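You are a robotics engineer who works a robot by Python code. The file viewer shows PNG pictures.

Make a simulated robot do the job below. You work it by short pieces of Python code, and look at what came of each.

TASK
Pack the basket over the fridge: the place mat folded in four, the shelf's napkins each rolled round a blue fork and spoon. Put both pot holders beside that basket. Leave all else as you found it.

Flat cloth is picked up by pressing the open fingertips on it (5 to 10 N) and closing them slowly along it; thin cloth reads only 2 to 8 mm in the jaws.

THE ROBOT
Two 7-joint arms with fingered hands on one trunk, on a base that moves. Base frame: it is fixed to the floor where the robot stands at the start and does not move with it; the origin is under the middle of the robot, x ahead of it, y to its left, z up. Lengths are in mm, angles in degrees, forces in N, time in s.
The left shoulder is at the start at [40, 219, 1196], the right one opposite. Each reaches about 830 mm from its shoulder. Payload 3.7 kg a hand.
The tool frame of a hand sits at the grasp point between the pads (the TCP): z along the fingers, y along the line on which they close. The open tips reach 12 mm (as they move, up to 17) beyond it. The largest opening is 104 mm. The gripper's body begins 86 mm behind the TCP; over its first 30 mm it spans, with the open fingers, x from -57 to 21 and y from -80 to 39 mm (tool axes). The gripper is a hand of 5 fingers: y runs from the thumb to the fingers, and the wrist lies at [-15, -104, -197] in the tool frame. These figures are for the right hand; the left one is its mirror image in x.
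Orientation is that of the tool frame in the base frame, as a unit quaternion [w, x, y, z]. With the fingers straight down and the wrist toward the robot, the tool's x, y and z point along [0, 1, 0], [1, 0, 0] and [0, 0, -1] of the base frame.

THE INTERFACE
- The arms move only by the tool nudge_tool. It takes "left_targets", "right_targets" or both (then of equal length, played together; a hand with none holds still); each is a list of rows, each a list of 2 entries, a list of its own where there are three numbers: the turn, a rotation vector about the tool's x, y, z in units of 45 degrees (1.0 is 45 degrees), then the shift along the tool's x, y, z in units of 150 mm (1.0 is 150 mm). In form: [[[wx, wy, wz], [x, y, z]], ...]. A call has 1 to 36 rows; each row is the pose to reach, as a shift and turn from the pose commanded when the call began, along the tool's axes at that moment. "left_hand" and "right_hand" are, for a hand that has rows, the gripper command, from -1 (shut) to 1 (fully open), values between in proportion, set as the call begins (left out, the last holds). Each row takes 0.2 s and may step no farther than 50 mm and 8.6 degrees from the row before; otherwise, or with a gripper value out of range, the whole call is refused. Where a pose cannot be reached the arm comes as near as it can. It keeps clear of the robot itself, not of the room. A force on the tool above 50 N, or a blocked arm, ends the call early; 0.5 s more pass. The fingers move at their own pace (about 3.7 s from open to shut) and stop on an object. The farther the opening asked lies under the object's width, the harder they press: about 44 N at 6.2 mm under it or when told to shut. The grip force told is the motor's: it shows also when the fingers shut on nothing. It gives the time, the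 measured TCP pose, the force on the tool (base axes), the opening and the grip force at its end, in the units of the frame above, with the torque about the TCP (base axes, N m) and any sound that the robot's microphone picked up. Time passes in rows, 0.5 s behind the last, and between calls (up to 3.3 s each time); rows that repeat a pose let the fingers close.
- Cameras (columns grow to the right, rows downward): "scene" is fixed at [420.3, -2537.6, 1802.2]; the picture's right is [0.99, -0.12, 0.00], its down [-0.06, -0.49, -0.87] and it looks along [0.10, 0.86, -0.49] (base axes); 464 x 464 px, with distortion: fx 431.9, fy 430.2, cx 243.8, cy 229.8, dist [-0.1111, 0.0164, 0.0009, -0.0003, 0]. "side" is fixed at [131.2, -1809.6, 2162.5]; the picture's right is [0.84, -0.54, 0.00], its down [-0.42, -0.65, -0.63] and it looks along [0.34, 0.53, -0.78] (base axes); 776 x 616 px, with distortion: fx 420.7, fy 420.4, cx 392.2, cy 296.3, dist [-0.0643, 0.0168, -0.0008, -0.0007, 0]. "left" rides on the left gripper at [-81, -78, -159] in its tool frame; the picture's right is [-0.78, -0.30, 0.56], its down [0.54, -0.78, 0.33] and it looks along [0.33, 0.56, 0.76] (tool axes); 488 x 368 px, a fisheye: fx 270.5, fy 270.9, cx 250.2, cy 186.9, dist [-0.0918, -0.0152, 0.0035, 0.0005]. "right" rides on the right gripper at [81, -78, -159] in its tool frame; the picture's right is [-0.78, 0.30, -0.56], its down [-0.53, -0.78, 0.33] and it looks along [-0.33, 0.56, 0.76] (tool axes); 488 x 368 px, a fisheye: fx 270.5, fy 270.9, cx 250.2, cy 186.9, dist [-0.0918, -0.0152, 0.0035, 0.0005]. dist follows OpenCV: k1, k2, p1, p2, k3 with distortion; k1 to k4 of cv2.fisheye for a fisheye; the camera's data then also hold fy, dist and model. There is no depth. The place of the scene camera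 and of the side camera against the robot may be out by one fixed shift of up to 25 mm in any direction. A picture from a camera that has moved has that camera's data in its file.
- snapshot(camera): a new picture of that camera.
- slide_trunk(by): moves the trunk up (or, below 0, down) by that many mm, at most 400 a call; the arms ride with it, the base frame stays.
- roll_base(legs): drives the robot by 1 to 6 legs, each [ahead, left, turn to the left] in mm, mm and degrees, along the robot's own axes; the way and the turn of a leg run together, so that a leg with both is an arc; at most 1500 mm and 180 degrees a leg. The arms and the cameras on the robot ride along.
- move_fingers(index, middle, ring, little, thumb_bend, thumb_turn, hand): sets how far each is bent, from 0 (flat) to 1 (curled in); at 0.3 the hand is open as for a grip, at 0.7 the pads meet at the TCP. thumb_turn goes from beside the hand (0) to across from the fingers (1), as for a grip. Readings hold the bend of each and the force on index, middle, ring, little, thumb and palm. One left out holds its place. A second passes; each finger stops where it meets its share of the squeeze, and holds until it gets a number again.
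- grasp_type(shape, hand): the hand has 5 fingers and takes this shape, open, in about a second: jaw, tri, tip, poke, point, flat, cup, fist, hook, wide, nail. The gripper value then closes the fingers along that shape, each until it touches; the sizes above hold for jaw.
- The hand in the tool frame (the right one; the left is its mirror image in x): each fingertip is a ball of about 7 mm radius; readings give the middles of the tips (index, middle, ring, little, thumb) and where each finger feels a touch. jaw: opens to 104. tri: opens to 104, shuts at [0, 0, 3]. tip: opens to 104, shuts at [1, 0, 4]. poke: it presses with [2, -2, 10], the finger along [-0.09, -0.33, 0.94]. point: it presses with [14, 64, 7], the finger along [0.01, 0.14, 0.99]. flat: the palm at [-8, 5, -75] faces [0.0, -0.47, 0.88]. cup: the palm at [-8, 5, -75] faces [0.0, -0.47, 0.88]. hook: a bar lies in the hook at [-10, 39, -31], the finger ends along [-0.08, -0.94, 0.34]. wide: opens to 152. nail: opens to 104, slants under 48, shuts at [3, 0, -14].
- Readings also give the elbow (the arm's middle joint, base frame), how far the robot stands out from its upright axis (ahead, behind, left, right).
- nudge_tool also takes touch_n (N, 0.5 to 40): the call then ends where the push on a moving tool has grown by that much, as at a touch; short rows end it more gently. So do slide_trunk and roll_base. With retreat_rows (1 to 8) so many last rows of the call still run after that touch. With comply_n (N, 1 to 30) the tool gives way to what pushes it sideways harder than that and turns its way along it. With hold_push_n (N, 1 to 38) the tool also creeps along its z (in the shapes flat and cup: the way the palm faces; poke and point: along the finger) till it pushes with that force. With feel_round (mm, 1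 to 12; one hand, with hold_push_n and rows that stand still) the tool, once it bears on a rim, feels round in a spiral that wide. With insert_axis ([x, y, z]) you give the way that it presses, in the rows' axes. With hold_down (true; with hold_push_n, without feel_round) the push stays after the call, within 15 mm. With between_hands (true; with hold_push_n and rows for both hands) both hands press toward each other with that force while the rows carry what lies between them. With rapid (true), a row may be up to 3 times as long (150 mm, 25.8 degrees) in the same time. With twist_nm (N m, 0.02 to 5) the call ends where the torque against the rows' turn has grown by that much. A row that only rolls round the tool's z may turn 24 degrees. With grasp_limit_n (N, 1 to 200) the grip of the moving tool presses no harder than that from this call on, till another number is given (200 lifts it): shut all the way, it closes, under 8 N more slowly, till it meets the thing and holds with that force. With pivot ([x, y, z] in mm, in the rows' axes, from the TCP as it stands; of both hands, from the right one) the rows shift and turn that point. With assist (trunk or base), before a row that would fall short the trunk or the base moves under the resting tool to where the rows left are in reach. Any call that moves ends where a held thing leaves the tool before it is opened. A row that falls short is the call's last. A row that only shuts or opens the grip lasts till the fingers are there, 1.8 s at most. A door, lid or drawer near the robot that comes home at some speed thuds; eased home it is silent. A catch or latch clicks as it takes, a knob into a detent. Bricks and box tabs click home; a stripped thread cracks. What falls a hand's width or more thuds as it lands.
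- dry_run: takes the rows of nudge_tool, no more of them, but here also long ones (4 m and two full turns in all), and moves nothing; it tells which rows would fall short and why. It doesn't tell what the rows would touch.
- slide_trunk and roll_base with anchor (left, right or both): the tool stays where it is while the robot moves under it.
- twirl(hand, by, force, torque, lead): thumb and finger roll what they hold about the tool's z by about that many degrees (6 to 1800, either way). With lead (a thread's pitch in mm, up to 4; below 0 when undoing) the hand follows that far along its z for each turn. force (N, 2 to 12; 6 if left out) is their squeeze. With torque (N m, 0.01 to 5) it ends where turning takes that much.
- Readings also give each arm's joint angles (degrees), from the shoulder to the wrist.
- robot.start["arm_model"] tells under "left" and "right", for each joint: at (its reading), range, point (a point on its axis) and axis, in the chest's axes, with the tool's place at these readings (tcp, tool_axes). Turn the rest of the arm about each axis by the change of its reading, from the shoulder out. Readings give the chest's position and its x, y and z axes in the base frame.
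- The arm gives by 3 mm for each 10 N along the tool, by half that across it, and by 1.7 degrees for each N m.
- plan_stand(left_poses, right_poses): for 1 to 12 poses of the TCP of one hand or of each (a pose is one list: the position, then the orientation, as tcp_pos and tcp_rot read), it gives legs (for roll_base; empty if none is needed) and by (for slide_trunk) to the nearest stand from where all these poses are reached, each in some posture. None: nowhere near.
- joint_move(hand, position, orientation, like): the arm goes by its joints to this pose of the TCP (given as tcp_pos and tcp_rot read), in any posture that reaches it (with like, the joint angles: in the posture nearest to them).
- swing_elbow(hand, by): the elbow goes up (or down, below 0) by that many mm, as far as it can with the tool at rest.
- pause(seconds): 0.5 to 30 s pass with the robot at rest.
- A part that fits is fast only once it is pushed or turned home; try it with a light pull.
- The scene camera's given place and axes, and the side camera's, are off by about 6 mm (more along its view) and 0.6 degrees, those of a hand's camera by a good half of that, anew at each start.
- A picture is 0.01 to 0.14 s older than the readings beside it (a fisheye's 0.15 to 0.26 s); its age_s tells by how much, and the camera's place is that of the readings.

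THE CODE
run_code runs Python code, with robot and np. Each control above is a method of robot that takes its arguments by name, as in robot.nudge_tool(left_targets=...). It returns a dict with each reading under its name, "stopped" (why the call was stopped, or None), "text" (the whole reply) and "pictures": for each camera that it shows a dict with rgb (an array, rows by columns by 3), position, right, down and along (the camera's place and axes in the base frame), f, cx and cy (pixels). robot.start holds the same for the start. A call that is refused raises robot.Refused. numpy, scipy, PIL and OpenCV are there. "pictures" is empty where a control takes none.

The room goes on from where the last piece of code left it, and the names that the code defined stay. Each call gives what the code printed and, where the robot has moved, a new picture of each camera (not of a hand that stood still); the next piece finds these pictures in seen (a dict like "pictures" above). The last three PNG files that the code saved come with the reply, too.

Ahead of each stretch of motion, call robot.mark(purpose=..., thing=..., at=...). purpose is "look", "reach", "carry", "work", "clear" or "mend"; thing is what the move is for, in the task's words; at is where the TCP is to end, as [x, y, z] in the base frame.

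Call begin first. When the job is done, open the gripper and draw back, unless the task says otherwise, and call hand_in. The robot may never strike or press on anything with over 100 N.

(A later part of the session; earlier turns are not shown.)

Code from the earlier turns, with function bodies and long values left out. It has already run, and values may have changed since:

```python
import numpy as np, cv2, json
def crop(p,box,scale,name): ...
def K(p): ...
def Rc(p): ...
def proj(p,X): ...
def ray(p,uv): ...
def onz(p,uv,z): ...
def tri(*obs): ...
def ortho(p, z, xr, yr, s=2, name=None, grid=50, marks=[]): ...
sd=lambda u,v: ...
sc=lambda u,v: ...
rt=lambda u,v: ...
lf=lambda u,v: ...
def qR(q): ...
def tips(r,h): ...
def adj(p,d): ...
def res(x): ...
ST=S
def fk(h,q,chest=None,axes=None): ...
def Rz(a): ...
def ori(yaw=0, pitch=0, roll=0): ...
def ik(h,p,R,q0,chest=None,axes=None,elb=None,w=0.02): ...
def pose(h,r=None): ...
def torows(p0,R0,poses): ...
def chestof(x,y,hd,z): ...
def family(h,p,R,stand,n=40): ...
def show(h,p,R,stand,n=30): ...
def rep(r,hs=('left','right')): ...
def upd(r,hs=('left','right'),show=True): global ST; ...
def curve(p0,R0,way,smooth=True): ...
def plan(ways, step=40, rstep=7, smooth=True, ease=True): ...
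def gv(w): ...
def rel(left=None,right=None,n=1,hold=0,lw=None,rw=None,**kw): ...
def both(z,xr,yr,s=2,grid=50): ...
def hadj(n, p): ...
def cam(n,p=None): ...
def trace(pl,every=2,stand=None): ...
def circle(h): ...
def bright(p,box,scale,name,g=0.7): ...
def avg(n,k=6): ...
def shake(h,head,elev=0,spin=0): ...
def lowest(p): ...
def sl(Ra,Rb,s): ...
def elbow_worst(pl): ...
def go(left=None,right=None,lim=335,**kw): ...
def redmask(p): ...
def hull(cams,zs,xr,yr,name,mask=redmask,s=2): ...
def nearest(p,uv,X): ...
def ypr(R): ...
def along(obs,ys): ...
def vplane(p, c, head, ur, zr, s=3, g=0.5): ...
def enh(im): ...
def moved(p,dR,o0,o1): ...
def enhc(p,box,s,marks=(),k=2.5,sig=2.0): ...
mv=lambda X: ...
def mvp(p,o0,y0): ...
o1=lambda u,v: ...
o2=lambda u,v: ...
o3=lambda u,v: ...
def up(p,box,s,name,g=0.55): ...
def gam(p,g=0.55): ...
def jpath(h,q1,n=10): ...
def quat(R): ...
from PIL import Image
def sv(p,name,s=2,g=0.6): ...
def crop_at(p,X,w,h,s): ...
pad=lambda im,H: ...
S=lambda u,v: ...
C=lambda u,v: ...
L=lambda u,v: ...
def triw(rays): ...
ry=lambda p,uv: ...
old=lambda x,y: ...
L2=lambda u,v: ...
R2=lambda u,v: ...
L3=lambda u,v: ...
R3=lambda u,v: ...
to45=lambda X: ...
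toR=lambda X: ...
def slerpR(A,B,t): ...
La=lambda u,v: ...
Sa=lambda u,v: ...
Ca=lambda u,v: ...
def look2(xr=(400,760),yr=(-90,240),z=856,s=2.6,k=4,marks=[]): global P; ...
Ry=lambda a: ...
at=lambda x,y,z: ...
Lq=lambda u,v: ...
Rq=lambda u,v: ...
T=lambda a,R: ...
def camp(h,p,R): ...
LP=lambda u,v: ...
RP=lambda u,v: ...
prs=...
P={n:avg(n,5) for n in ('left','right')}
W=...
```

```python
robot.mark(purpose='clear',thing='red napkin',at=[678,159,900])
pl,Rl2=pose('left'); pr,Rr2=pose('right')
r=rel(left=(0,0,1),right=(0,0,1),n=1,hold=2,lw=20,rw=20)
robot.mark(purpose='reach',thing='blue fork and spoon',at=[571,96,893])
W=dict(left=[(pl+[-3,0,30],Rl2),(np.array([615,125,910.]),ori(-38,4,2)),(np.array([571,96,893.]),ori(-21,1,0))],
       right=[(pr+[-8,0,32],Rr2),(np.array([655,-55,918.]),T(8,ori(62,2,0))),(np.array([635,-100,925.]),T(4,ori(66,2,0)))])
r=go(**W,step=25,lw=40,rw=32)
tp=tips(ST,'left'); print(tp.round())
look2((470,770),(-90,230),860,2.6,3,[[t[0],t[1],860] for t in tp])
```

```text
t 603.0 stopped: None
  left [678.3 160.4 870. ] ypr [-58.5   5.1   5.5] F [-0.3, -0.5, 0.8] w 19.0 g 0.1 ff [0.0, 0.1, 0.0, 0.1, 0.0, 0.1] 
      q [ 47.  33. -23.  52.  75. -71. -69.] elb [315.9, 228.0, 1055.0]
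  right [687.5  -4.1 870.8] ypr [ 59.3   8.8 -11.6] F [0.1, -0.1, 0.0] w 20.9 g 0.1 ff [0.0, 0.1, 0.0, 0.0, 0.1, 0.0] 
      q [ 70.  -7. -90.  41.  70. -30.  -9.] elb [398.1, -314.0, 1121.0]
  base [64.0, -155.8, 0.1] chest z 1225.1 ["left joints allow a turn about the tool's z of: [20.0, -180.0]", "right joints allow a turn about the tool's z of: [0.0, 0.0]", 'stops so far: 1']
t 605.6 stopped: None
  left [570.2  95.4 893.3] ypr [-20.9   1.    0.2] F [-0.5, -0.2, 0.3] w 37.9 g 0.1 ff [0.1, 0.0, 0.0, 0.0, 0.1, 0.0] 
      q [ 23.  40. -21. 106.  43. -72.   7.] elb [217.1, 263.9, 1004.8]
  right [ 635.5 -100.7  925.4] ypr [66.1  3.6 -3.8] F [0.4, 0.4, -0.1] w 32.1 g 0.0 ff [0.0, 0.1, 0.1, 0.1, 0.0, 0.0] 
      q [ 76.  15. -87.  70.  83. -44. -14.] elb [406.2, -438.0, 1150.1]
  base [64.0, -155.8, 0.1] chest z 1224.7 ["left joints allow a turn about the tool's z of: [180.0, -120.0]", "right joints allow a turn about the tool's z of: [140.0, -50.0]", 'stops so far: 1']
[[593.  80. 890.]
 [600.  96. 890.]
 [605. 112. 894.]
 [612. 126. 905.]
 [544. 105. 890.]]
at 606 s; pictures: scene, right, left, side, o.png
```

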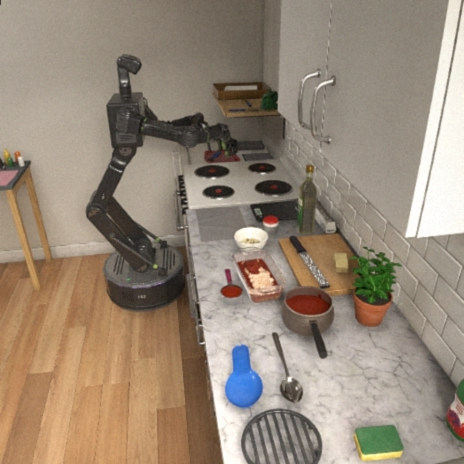

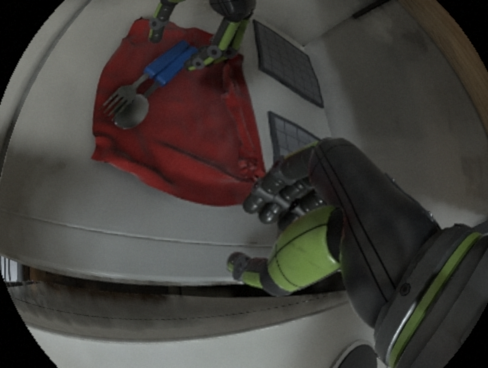

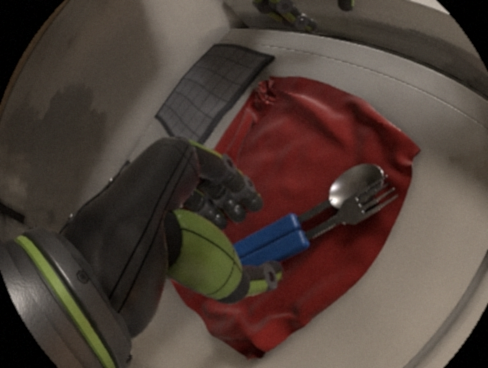

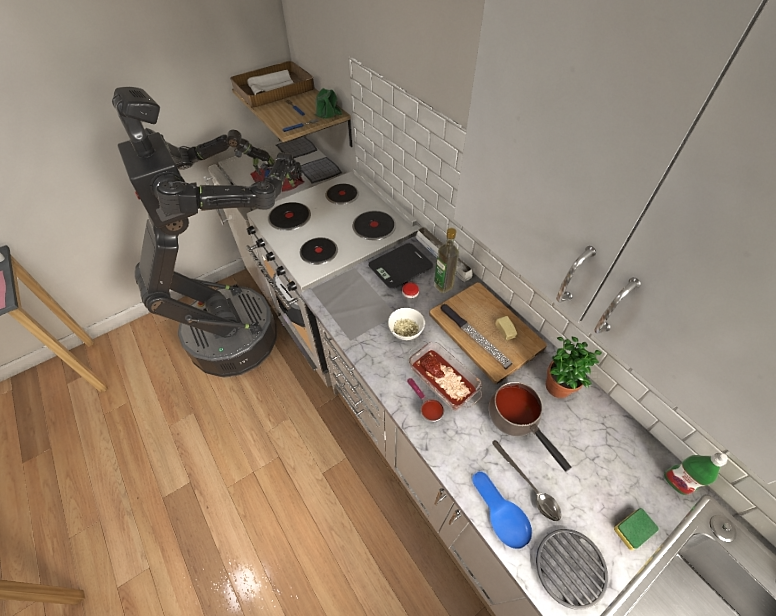

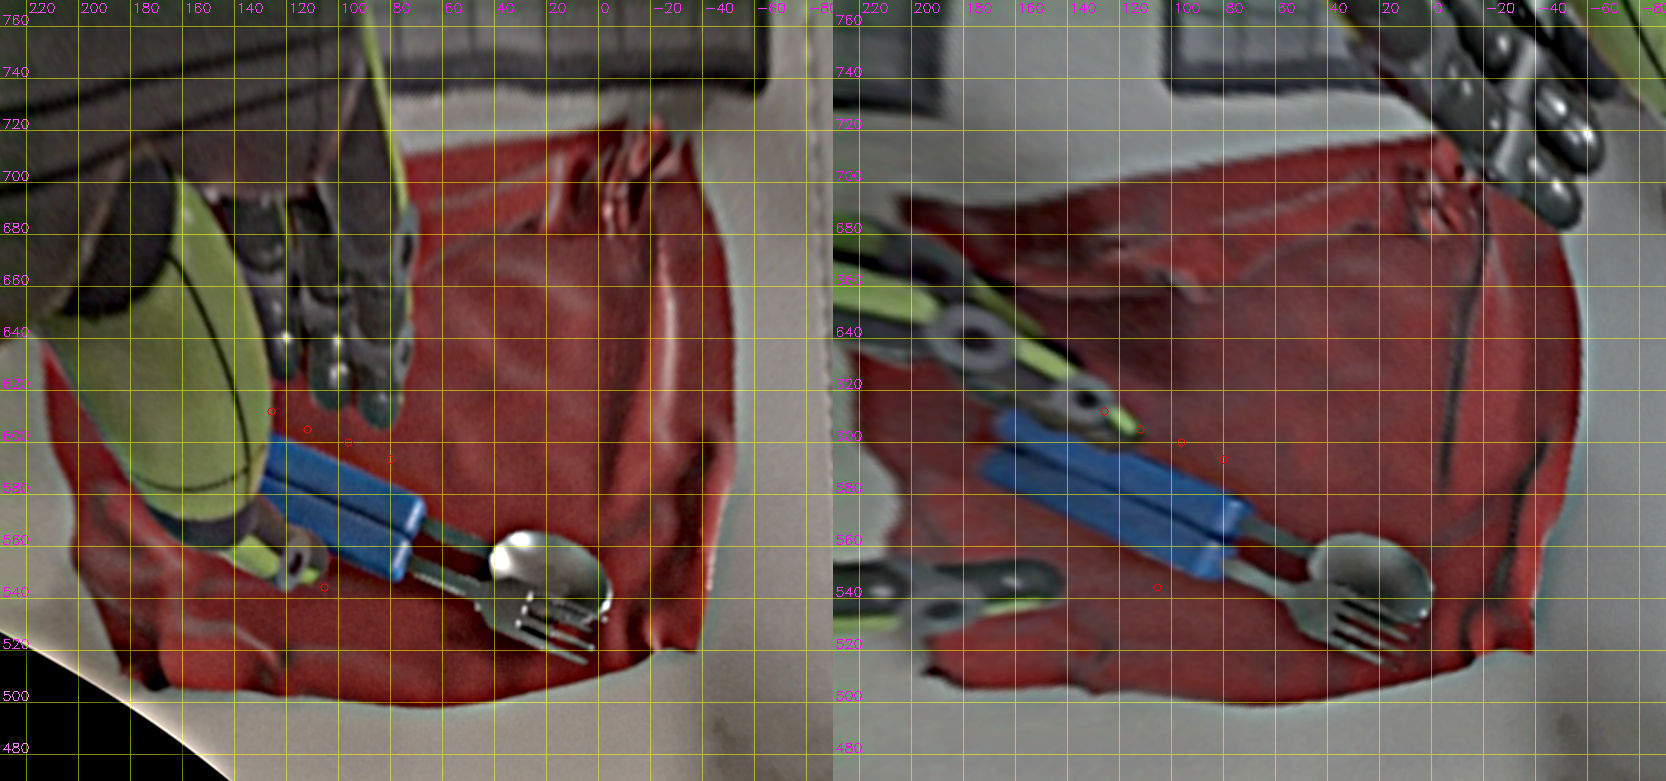

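```python
R=ori(-21,0.3,0)
r=go(left=[(np.array([571.5,95,872.]),R),(np.array([571.5,95,861.5]),R)],step=14,touch_n=1.5)
r=rel(left=(0,0,0),hold=3,lw=0,grasp_limit_n=9)
robot.mark(purpose='carry',thing='blue fork and spoon',at=[637,95,866])
R2=ori(7,0.3,0)
r=go(left=[(np.array([573,95,876.]),R),(np.array([606,95,880.]),ori(-6,0.3,0)),(np.array([636,95,872.]),R2)],step=14)
look2((470,770),(-90,230),860,2.6,3,[])
```

```text
t 607.8 stopped: stopped in row 3 (left hand): the force on the tool changed by as much as was asked; the commanded pose now lies on the row's line, as far along as the tool got
  left [571.5  94.7 861.7] ypr [-20.9   0.3  -0.1] F [-0.4, -0.4, 1.3] w 38.1 g 0.1 ff [0.0, 0.1, 0.0, 0.0, 0.3, 0.1] 
      q [ 21.  39. -22. 102.  41. -68.   5.] elb [212.0, 258.3, 996.9]
  base [64.0, -155.8, 0.1] chest z 1224.7 ["left joints allow a turn about the tool's z of: [170.0, -130.0]", 'stops so far: 1', "stopped in row 3 (left hand): the force on the tool changed by as much as was asked; the commanded pose now lies on the row's line, as far along as the tool got"]
t 609.4 stopped: None
  left [571.5  94.8 861.6] ypr [-20.9   0.3  -0.1] F [-0.4, -0.2, 1.1] w 27.3 g 9.1 ff [6.0, 2.6, 1.6, 0.0, 10.0, 0.0] 
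      q [ 21.  39. -22. 102.  41. -68.   5.] elb [212.0, 258.3, 996.9]
  base [64.0, -155.8, 0.1] chest z 1224.7 ["left joints allow a turn about the tool's z of: [170.0, -130.0]", 'stops so far: 1']
t 610.4 stopped: stopped in row 3 (left hand): the held thing left the tool; the commanded pose is now the measured one
  left [583.9  95.1 878. ] ypr [-14.9   0.1   0.1] F [0.0, -0.6, -0.5] w 27.3 g 9.0 ff [5.9, 2.5, 1.4, 0.0, 9.7, 0.0] 
      q [ 24.  37. -22. 103.  37. -72.  12.] elb [225.1, 248.9, 997.1]
  base [64.0, -155.8, 0.1] chest z 1224.7 ["left joints allow a turn about the tool's z of: [170.0, -130.0]", 'stops so far: 1', 'stopped in row 3 (left hand): the held thing left the tool; the commanded pose is now the measured one']
at 611 s; pictures: scene, left, side, o.png
```

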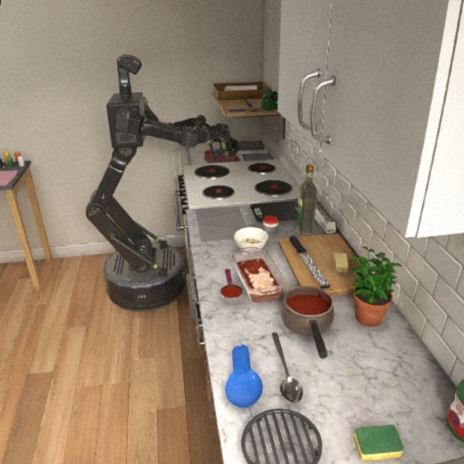

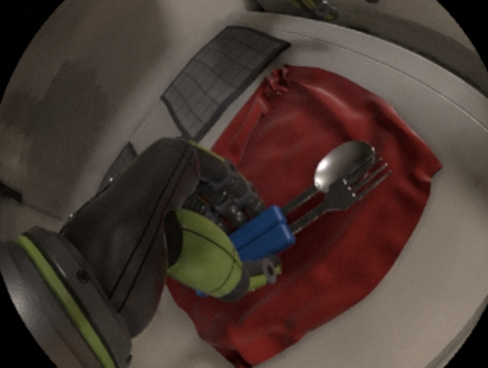

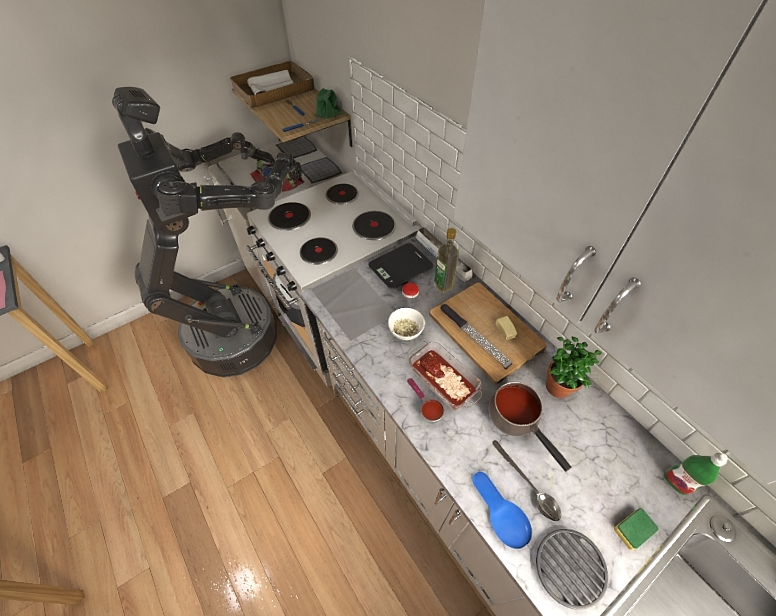

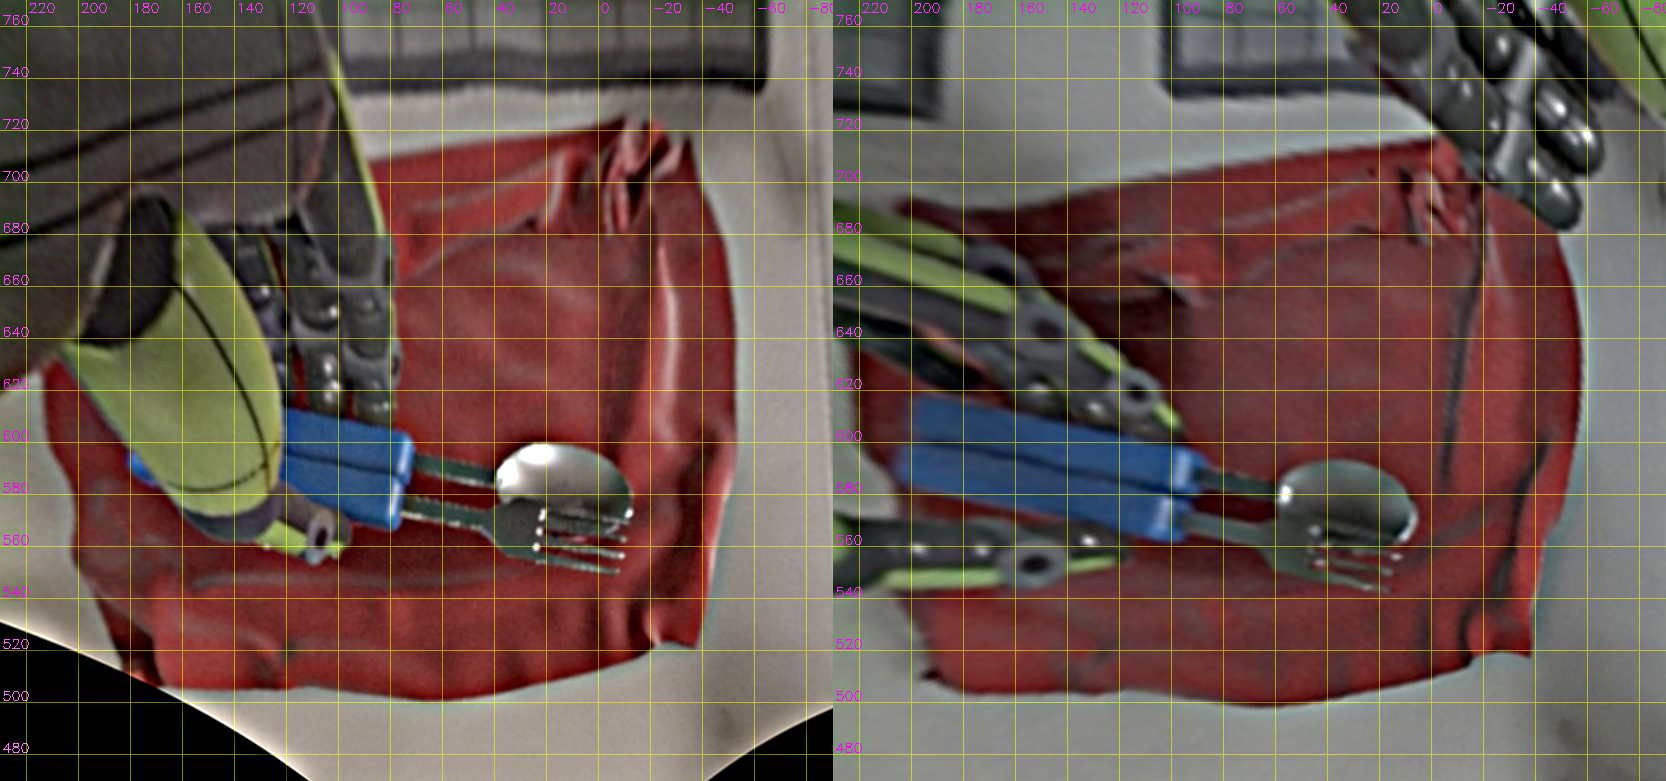

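```python
R2=ori(6,0.3,0)
r=go(left=[(np.array([612,95,878.]),ori(-3,0.3,0)),(np.array([633,95,868.]),R2),(np.array([637,95,863.5]),R2)],step=12)
look2((560,770),(-90,230),860,2.6,3,[])
```

```text
t 614.3 stopped: None
  left [636.7  94.7 863.3] ypr [ 6.2  0.2 -0. ] F [-0.4, -0.6, 0.0] w 27.3 g 8.7 ff [5.9, 2.5, 1.4, 0.1, 9.7, 0.0] 
      q [ 30.  27. -24.  92.  18. -76.  29.] elb [263.0, 198.8, 986.0]
  base [64.0, -155.8, 0.1] chest z 1224.7 ["left joints allow a turn about the tool's z of: [110.0, -120.0]", 'stops so far: 1']
at 614 s; pictures: scene, left, side, o.png
```

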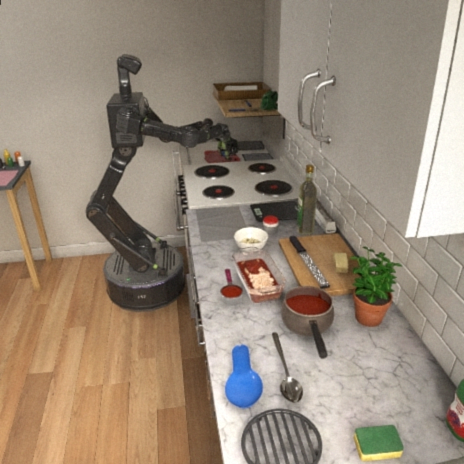

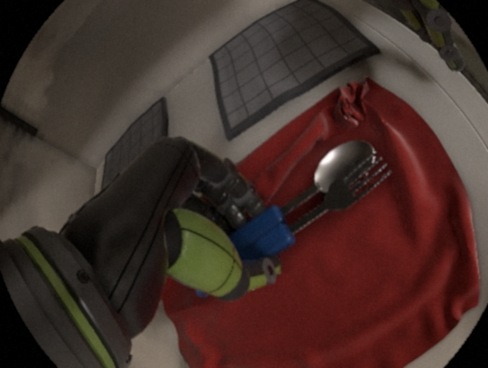

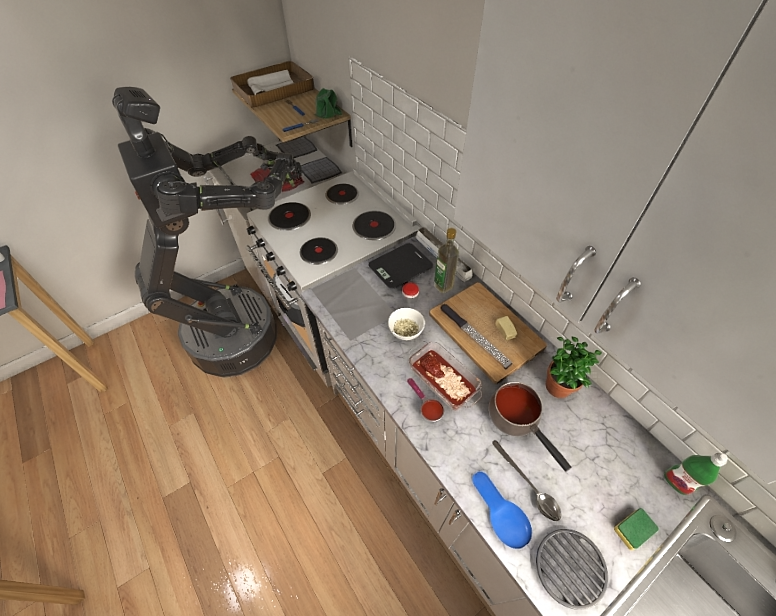

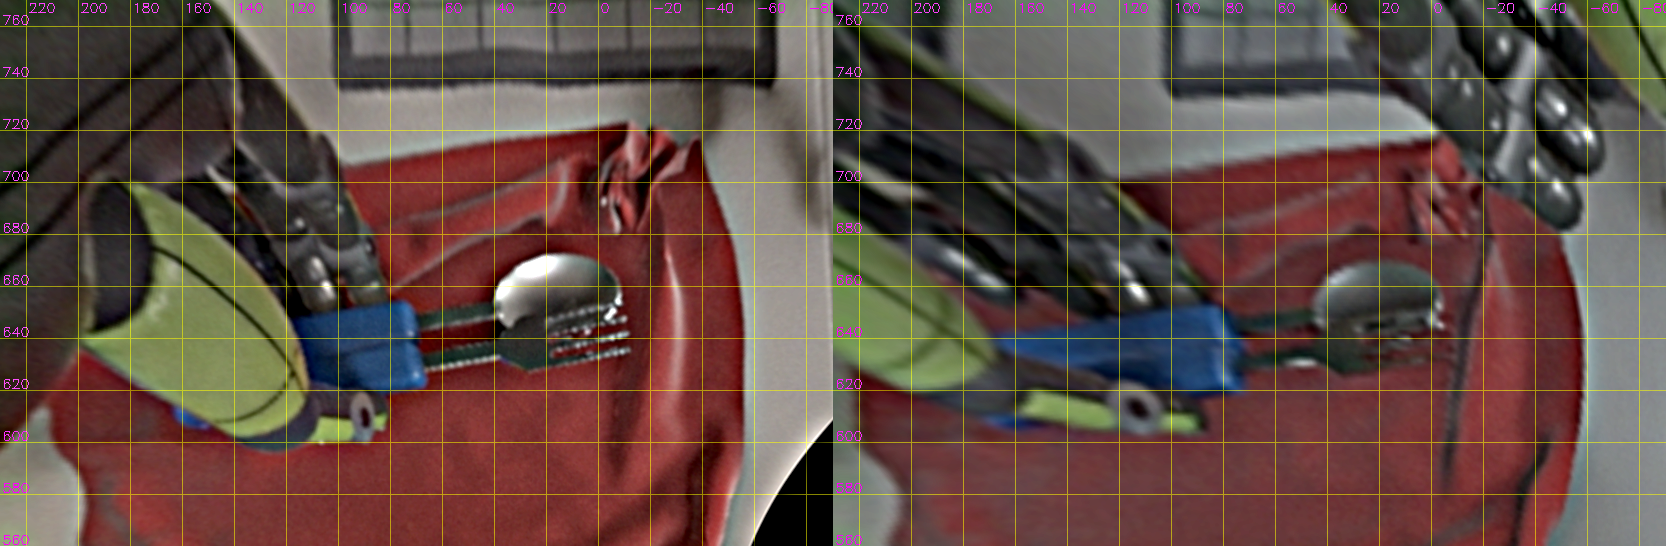

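```python
r=rel(left=(3,1,-2),n=1)
r=rel(left=(0,0,0),hold=1,lw=35)
robot.mark(purpose='reach',thing='red napkin',at=[676,163,900])
pl,Rl2=pose('left'); pr,Rr2=pose('right')
W=dict(left=[(pl+[0,0,26],Rl2),(np.array([658,135,905.]),ori(-28,3,2)),(np.array([674,164,902.]),T(5,ori(-60,2,0)))],
       right=[(pr+[8,12,-2],Rr2),(np.array([668,-45,912.]),T(8,ori(63,2,0))),(np.array([688,-8,902.]),T(12,ori(62,2,0)))])
pl_=go(**W,step=25,dry=True)
print([int(np.linalg.norm(camp('left',a,Ra)-camp('right',b,Rb))) for (a,Ra),(b,Rb) in zip(pl_['left'],pl_['right'])])
```

```text
t 617.0 stopped: None
  left [639.4  95.7 861.9] ypr [ 6.2  0.3 -0. ] F [-0.4, -0.3, 0.6] w 27.3 g 8.6 ff [6.1, 2.5, 1.4, 0.0, 10.0, 0.0] 
      q [ 30.  27. -24.  91.  18. -75.  29.] elb [263.9, 199.0, 986.0]
  base [64.0, -155.8, 0.1] chest z 1224.7 ["left joints allow a turn about the tool's z of: [110.0, -120.0]", 'stops so far: 1']
t 618.4 stopped: None
  left [639.3  95.7 861.9] ypr [ 6.2  0.2 -0. ] F [-0.2, -0.4, 0.9] w 34.0 g 0.1 ff [0.0, 0.0, 0.1, 0.0, 0.1, 0.1] 
      q [ 30.  27. -24.  91.  18. -75.  29.] elb [263.9, 199.0, 986.0]
  base [64.0, -155.8, 0.1] chest z 1224.7 ["left joints allow a turn about the tool's z of: [110.0, -120.0]", 'stops so far: 1']
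12 rows: every row is in reach
[159, 144, 143, 150, 161, 173, 185, 197, 209, 221, 234, 240]
at 618 s; pictures: scene, left, side
```

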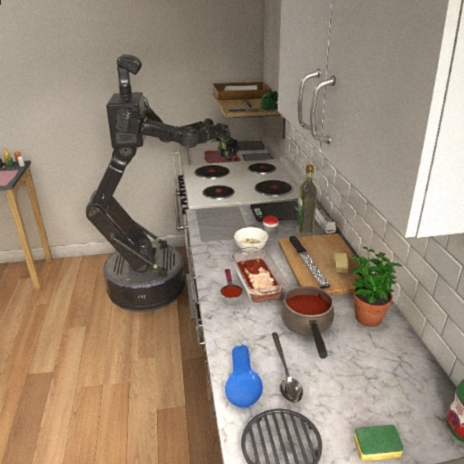

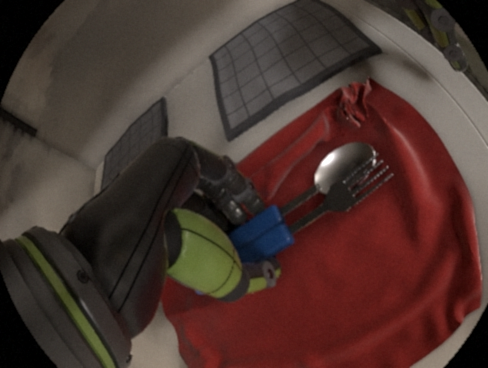

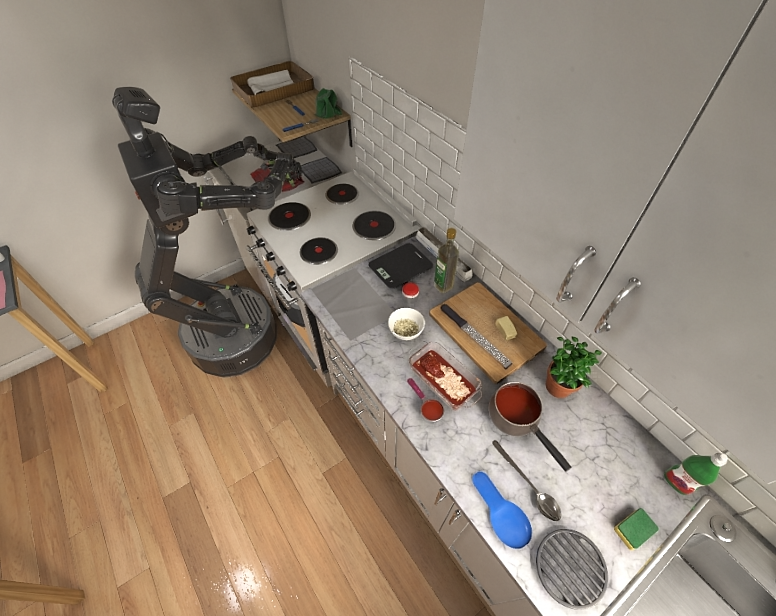

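```python
r=go(**W,step=25,lw=32,rw=30,grasp_limit_n=200)
P={n:avg(n,8) for n in ('left','right')}
Image.fromarray(enhc(P['left'],(200,50,400,320),4.5)).save('l.png'); Image.fromarray(enhc(P['right'],(110,30,310,300),4.5)).save('r.png')
Image.fromarray(np.vstack([enh(ortho(gam(P[n],0.7),862,(600,735),(-70,230),3.6,grid=20)) for n in ('left','right')])).save('o.png')
```

```text
t 621.4 stopped: None
  left [674.5 164.8 902.2] ypr [-60.4   4.7   4.4] F [-0.5, -0.2, 0.2] w 32.1 g 0.1 ff [0.0, 0.0, 0.0, 0.0, 0.1, 0.1] 
      q [ 50.  34. -24.  54.  76. -76. -67.] elb [320.1, 236.0, 1068.2]
  right [688.9  -7.7 901.7] ypr [ 63.2   7.5 -10.7] F [0.1, -0.3, 0.3] w 30.7 g 0.1 ff [0.0, 0.0, 0.1, 0.0, 0.0, 0.0] 
      q [ 73.  -6. -87.  42.  77. -35. -18.] elb [403.9, -321.1, 1136.1]
  base [64.0, -155.8, 0.1] chest z 1224.5 ["left joints allow a turn about the tool's z of: [20.0, -180.0]", "right joints allow a turn about the tool's z of: [0.0, 0.0]", 'stops so far: 1']
at 621 s; pictures: scene, right, left, side, l.png, r.png, o.png
```

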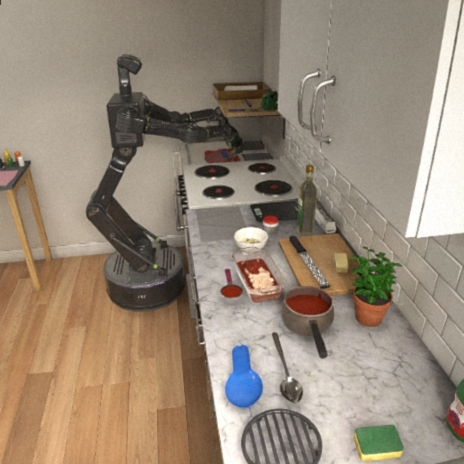

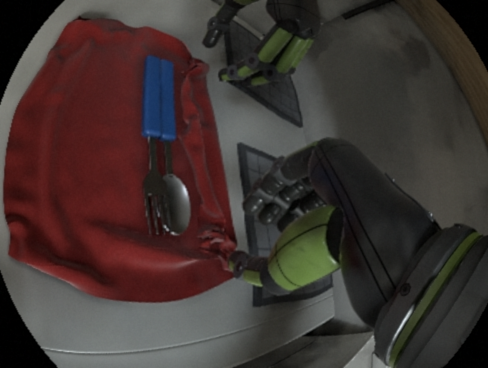

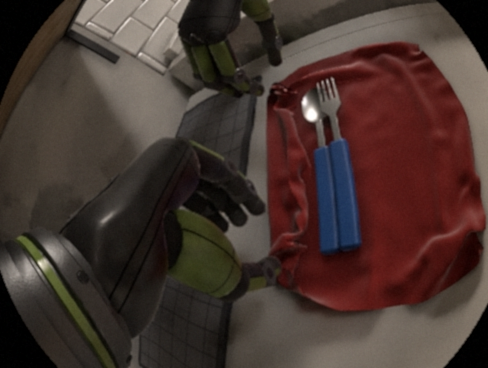

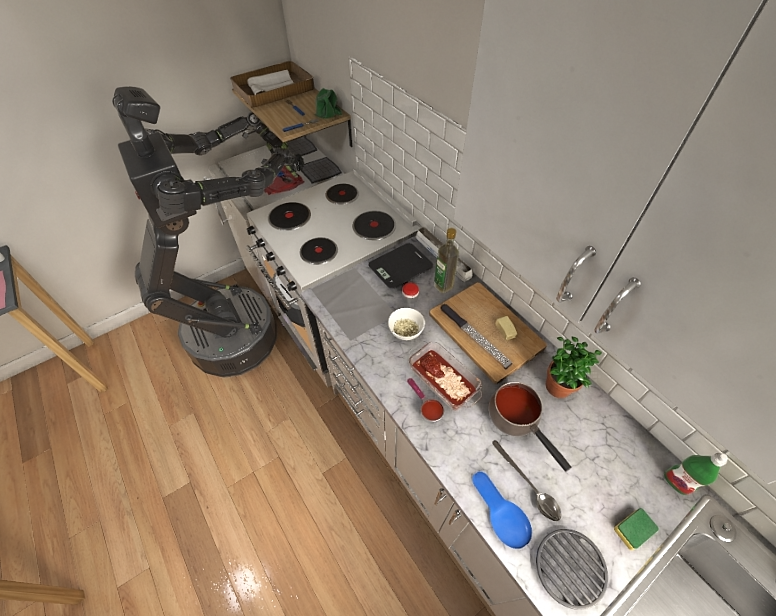

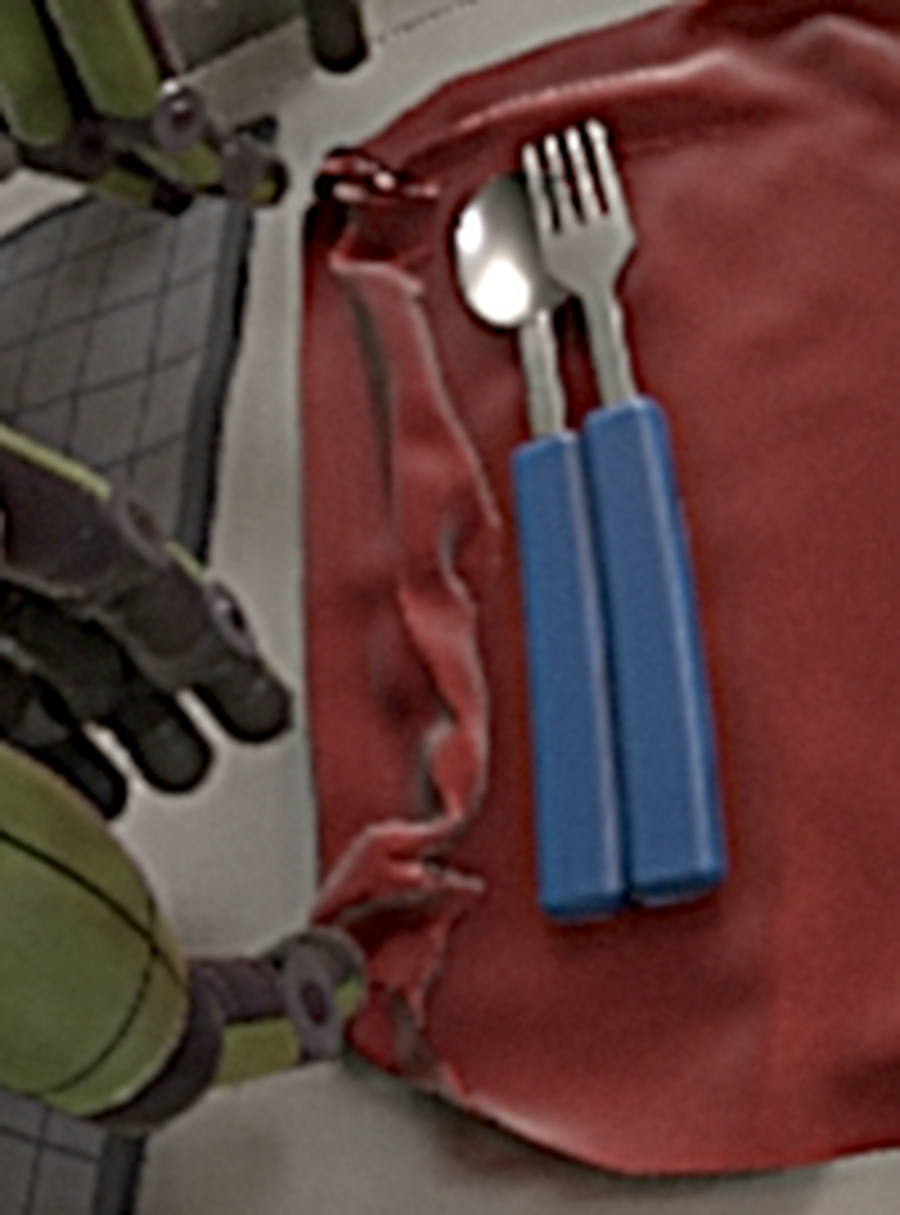

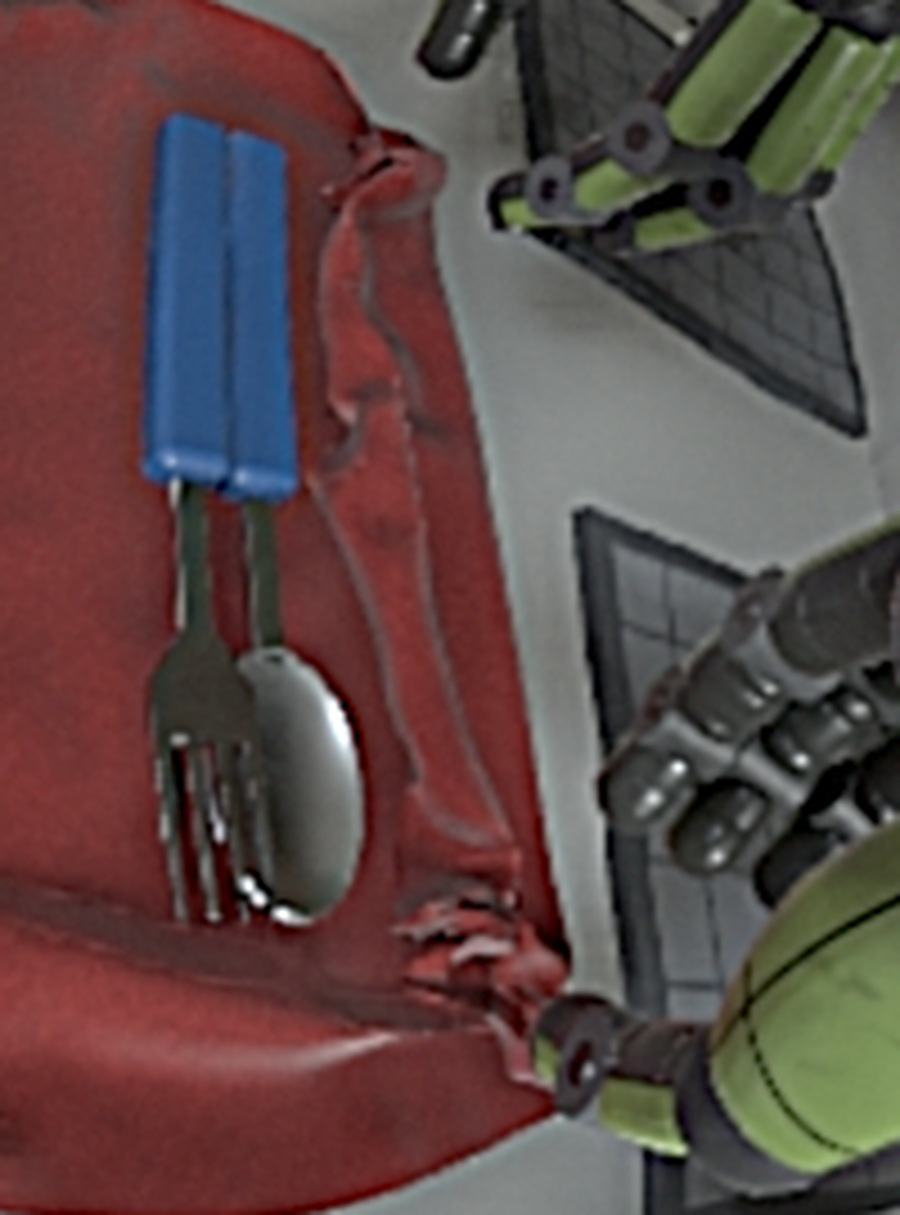

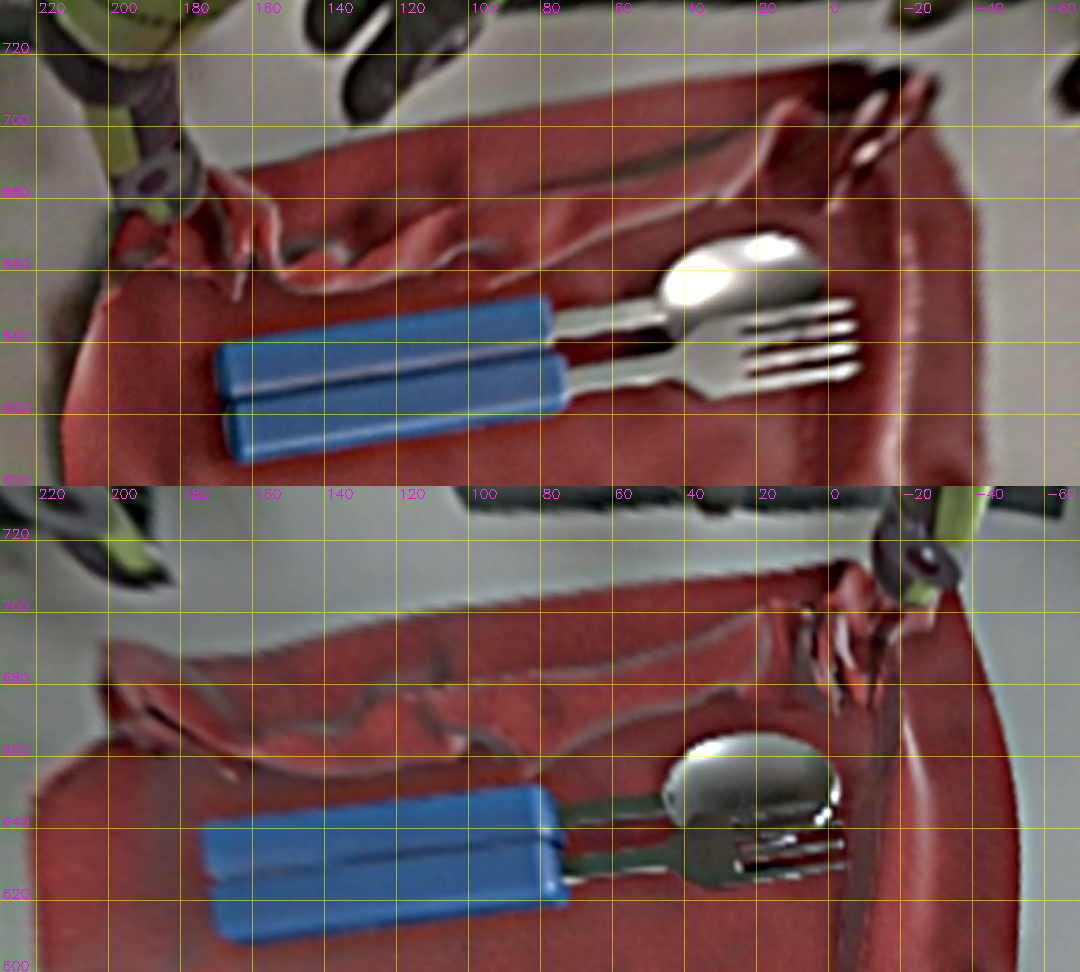

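```python
W=dict(left=[(np.array([670,165,888.]),T(4,ori(-64,2,0))),(np.array([669,165,869.]),T(4,ori(-64,2,0)))],right=[(np.array([689,-3,888.]),T(12,ori(62,2,0))),(np.array([688,-2,868.]),T(12,ori(62,2,0)))])
r=go(**W,step=10)
r=rel(left=(0,0,0),right=(0,0,0),hold=4,lw=0,rw=0)
robot.mark(purpose='work',thing='red napkin',at=[645,160,892])
pl,Rl=pose('left'); pr,Rr=pose('right')
W=dict(left=[(np.array([664,163,884.]),Rl),(np.array([648,161,894.]),Rl)],right=[(np.array([684,-2,884.]),Rr),(np.array([672,-3,894.]),Rr)])
r=go(**W,step=9)
P={n:avg(n,5) for n in ('left','right')}
Image.fromarray(enhc(P['left'],(200,50,400,320),4)).save('l.png'); Image.fromarray(enhc(P['right'],(110,30,310,300),4)).save('r.png')
Image.fromarray(np.vstack([enh(ortho(gam(P[n],0.7),860,(570,735),(-70,230),3.2,grid=20)) for n in ('left','right')])).save('o.png')
```

```text
t 623.5 stopped: None
  left [668.8 165.  869. ] ypr [-64.2   3.3   3.7] F [-0.2, -0.4, 0.5] w 32.1 g 0.0 ff [0.1, 0.0, 0.0, 0.0, 0.0, 0.1] 
      q [ 51.  32. -24.  47.  76. -76. -75.] elb [327.1, 224.9, 1066.1]
  right [687.6  -2.1 868.9] ypr [ 62.6   7.5 -10.7] F [0.3, 0.3, 0.0] w 30.7 g 0.0 ff [0.0, 0.1, 0.0, 0.0, 0.0, 0.0] 
      q [ 70. -10. -86.  36.  78. -33. -23.] elb [393.9, -302.0, 1119.0]
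  base [64.0, -155.8, 0.1] chest z 1224.5 ["left joints allow a turn about the tool's z of: [20.0, -180.0]", "right joints allow a turn about the tool's z of: [0.0, 0.0]", 'stops so far: 1']
t 626.5 stopped: None
  left [668.7 165.  868.9] ypr [-64.2   3.3   3.6] F [-0.1, -1.0, 0.7] w 0.0 g 43.9 ff [0.1, 0.0, 0.0, 0.1, 0.0, 0.1] 
      q [ 51.  32. -24.  47.  76. -76. -75.] elb [327.1, 224.9, 1066.1]
  right [687.4  -1.8 869. ] ypr [ 62.6   7.6 -10.6] F [0.2, 0.7, 0.8] w 0.0 g 43.9 ff [0.0, 0.0, 0.1, 0.1, 0.1, 0.1] 
      q [ 70. -10. -86.  36.  78. -33. -23.] elb [393.9, -302.0, 1119.0]
  base [64.0, -155.8, 0.1] chest z 1224.5 ["left joints allow a turn about the tool's z of: [20.0, -180.0]", "right joints allow a turn about the tool's z of: [0.0, 0.0]", 'stops so far: 1']
t 628.3 stopped: None
  left [648.  160.7 894. ] ypr [-64.2   3.3   3.7] F [-0.3, -0.7, 0.1] w 0.0 g 44.2 ff [0.1, 0.0, 0.0, 0.0, 0.0, 0.1] 
      q [ 46.  36. -23.  60.  77. -79. -67.] elb [305.1, 244.9, 1057.0]
  right [671.3  -4.  893.5] ypr [ 62.6   7.4 -10.8] F [0.1, -0.1, 0.4] w 0.0 g 43.4 ff [0.1, 0.1, 0.0, 0.1, 0.1, 0.0] 
      q [ 74.  -4. -91.  49.  72. -34.  -8.] elb [405.8, -333.1, 1134.8]
  base [64.0, -155.8, 0.1] chest z 1224.0 ["left joints allow a turn about the tool's z of: [30.0, -200.0]", "right joints allow a turn about the tool's z of: [0.0, 0.0]", 'stops so far: 1']
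at 629 s; pictures: scene, right, left, side, l.png, r.png, o.png
```

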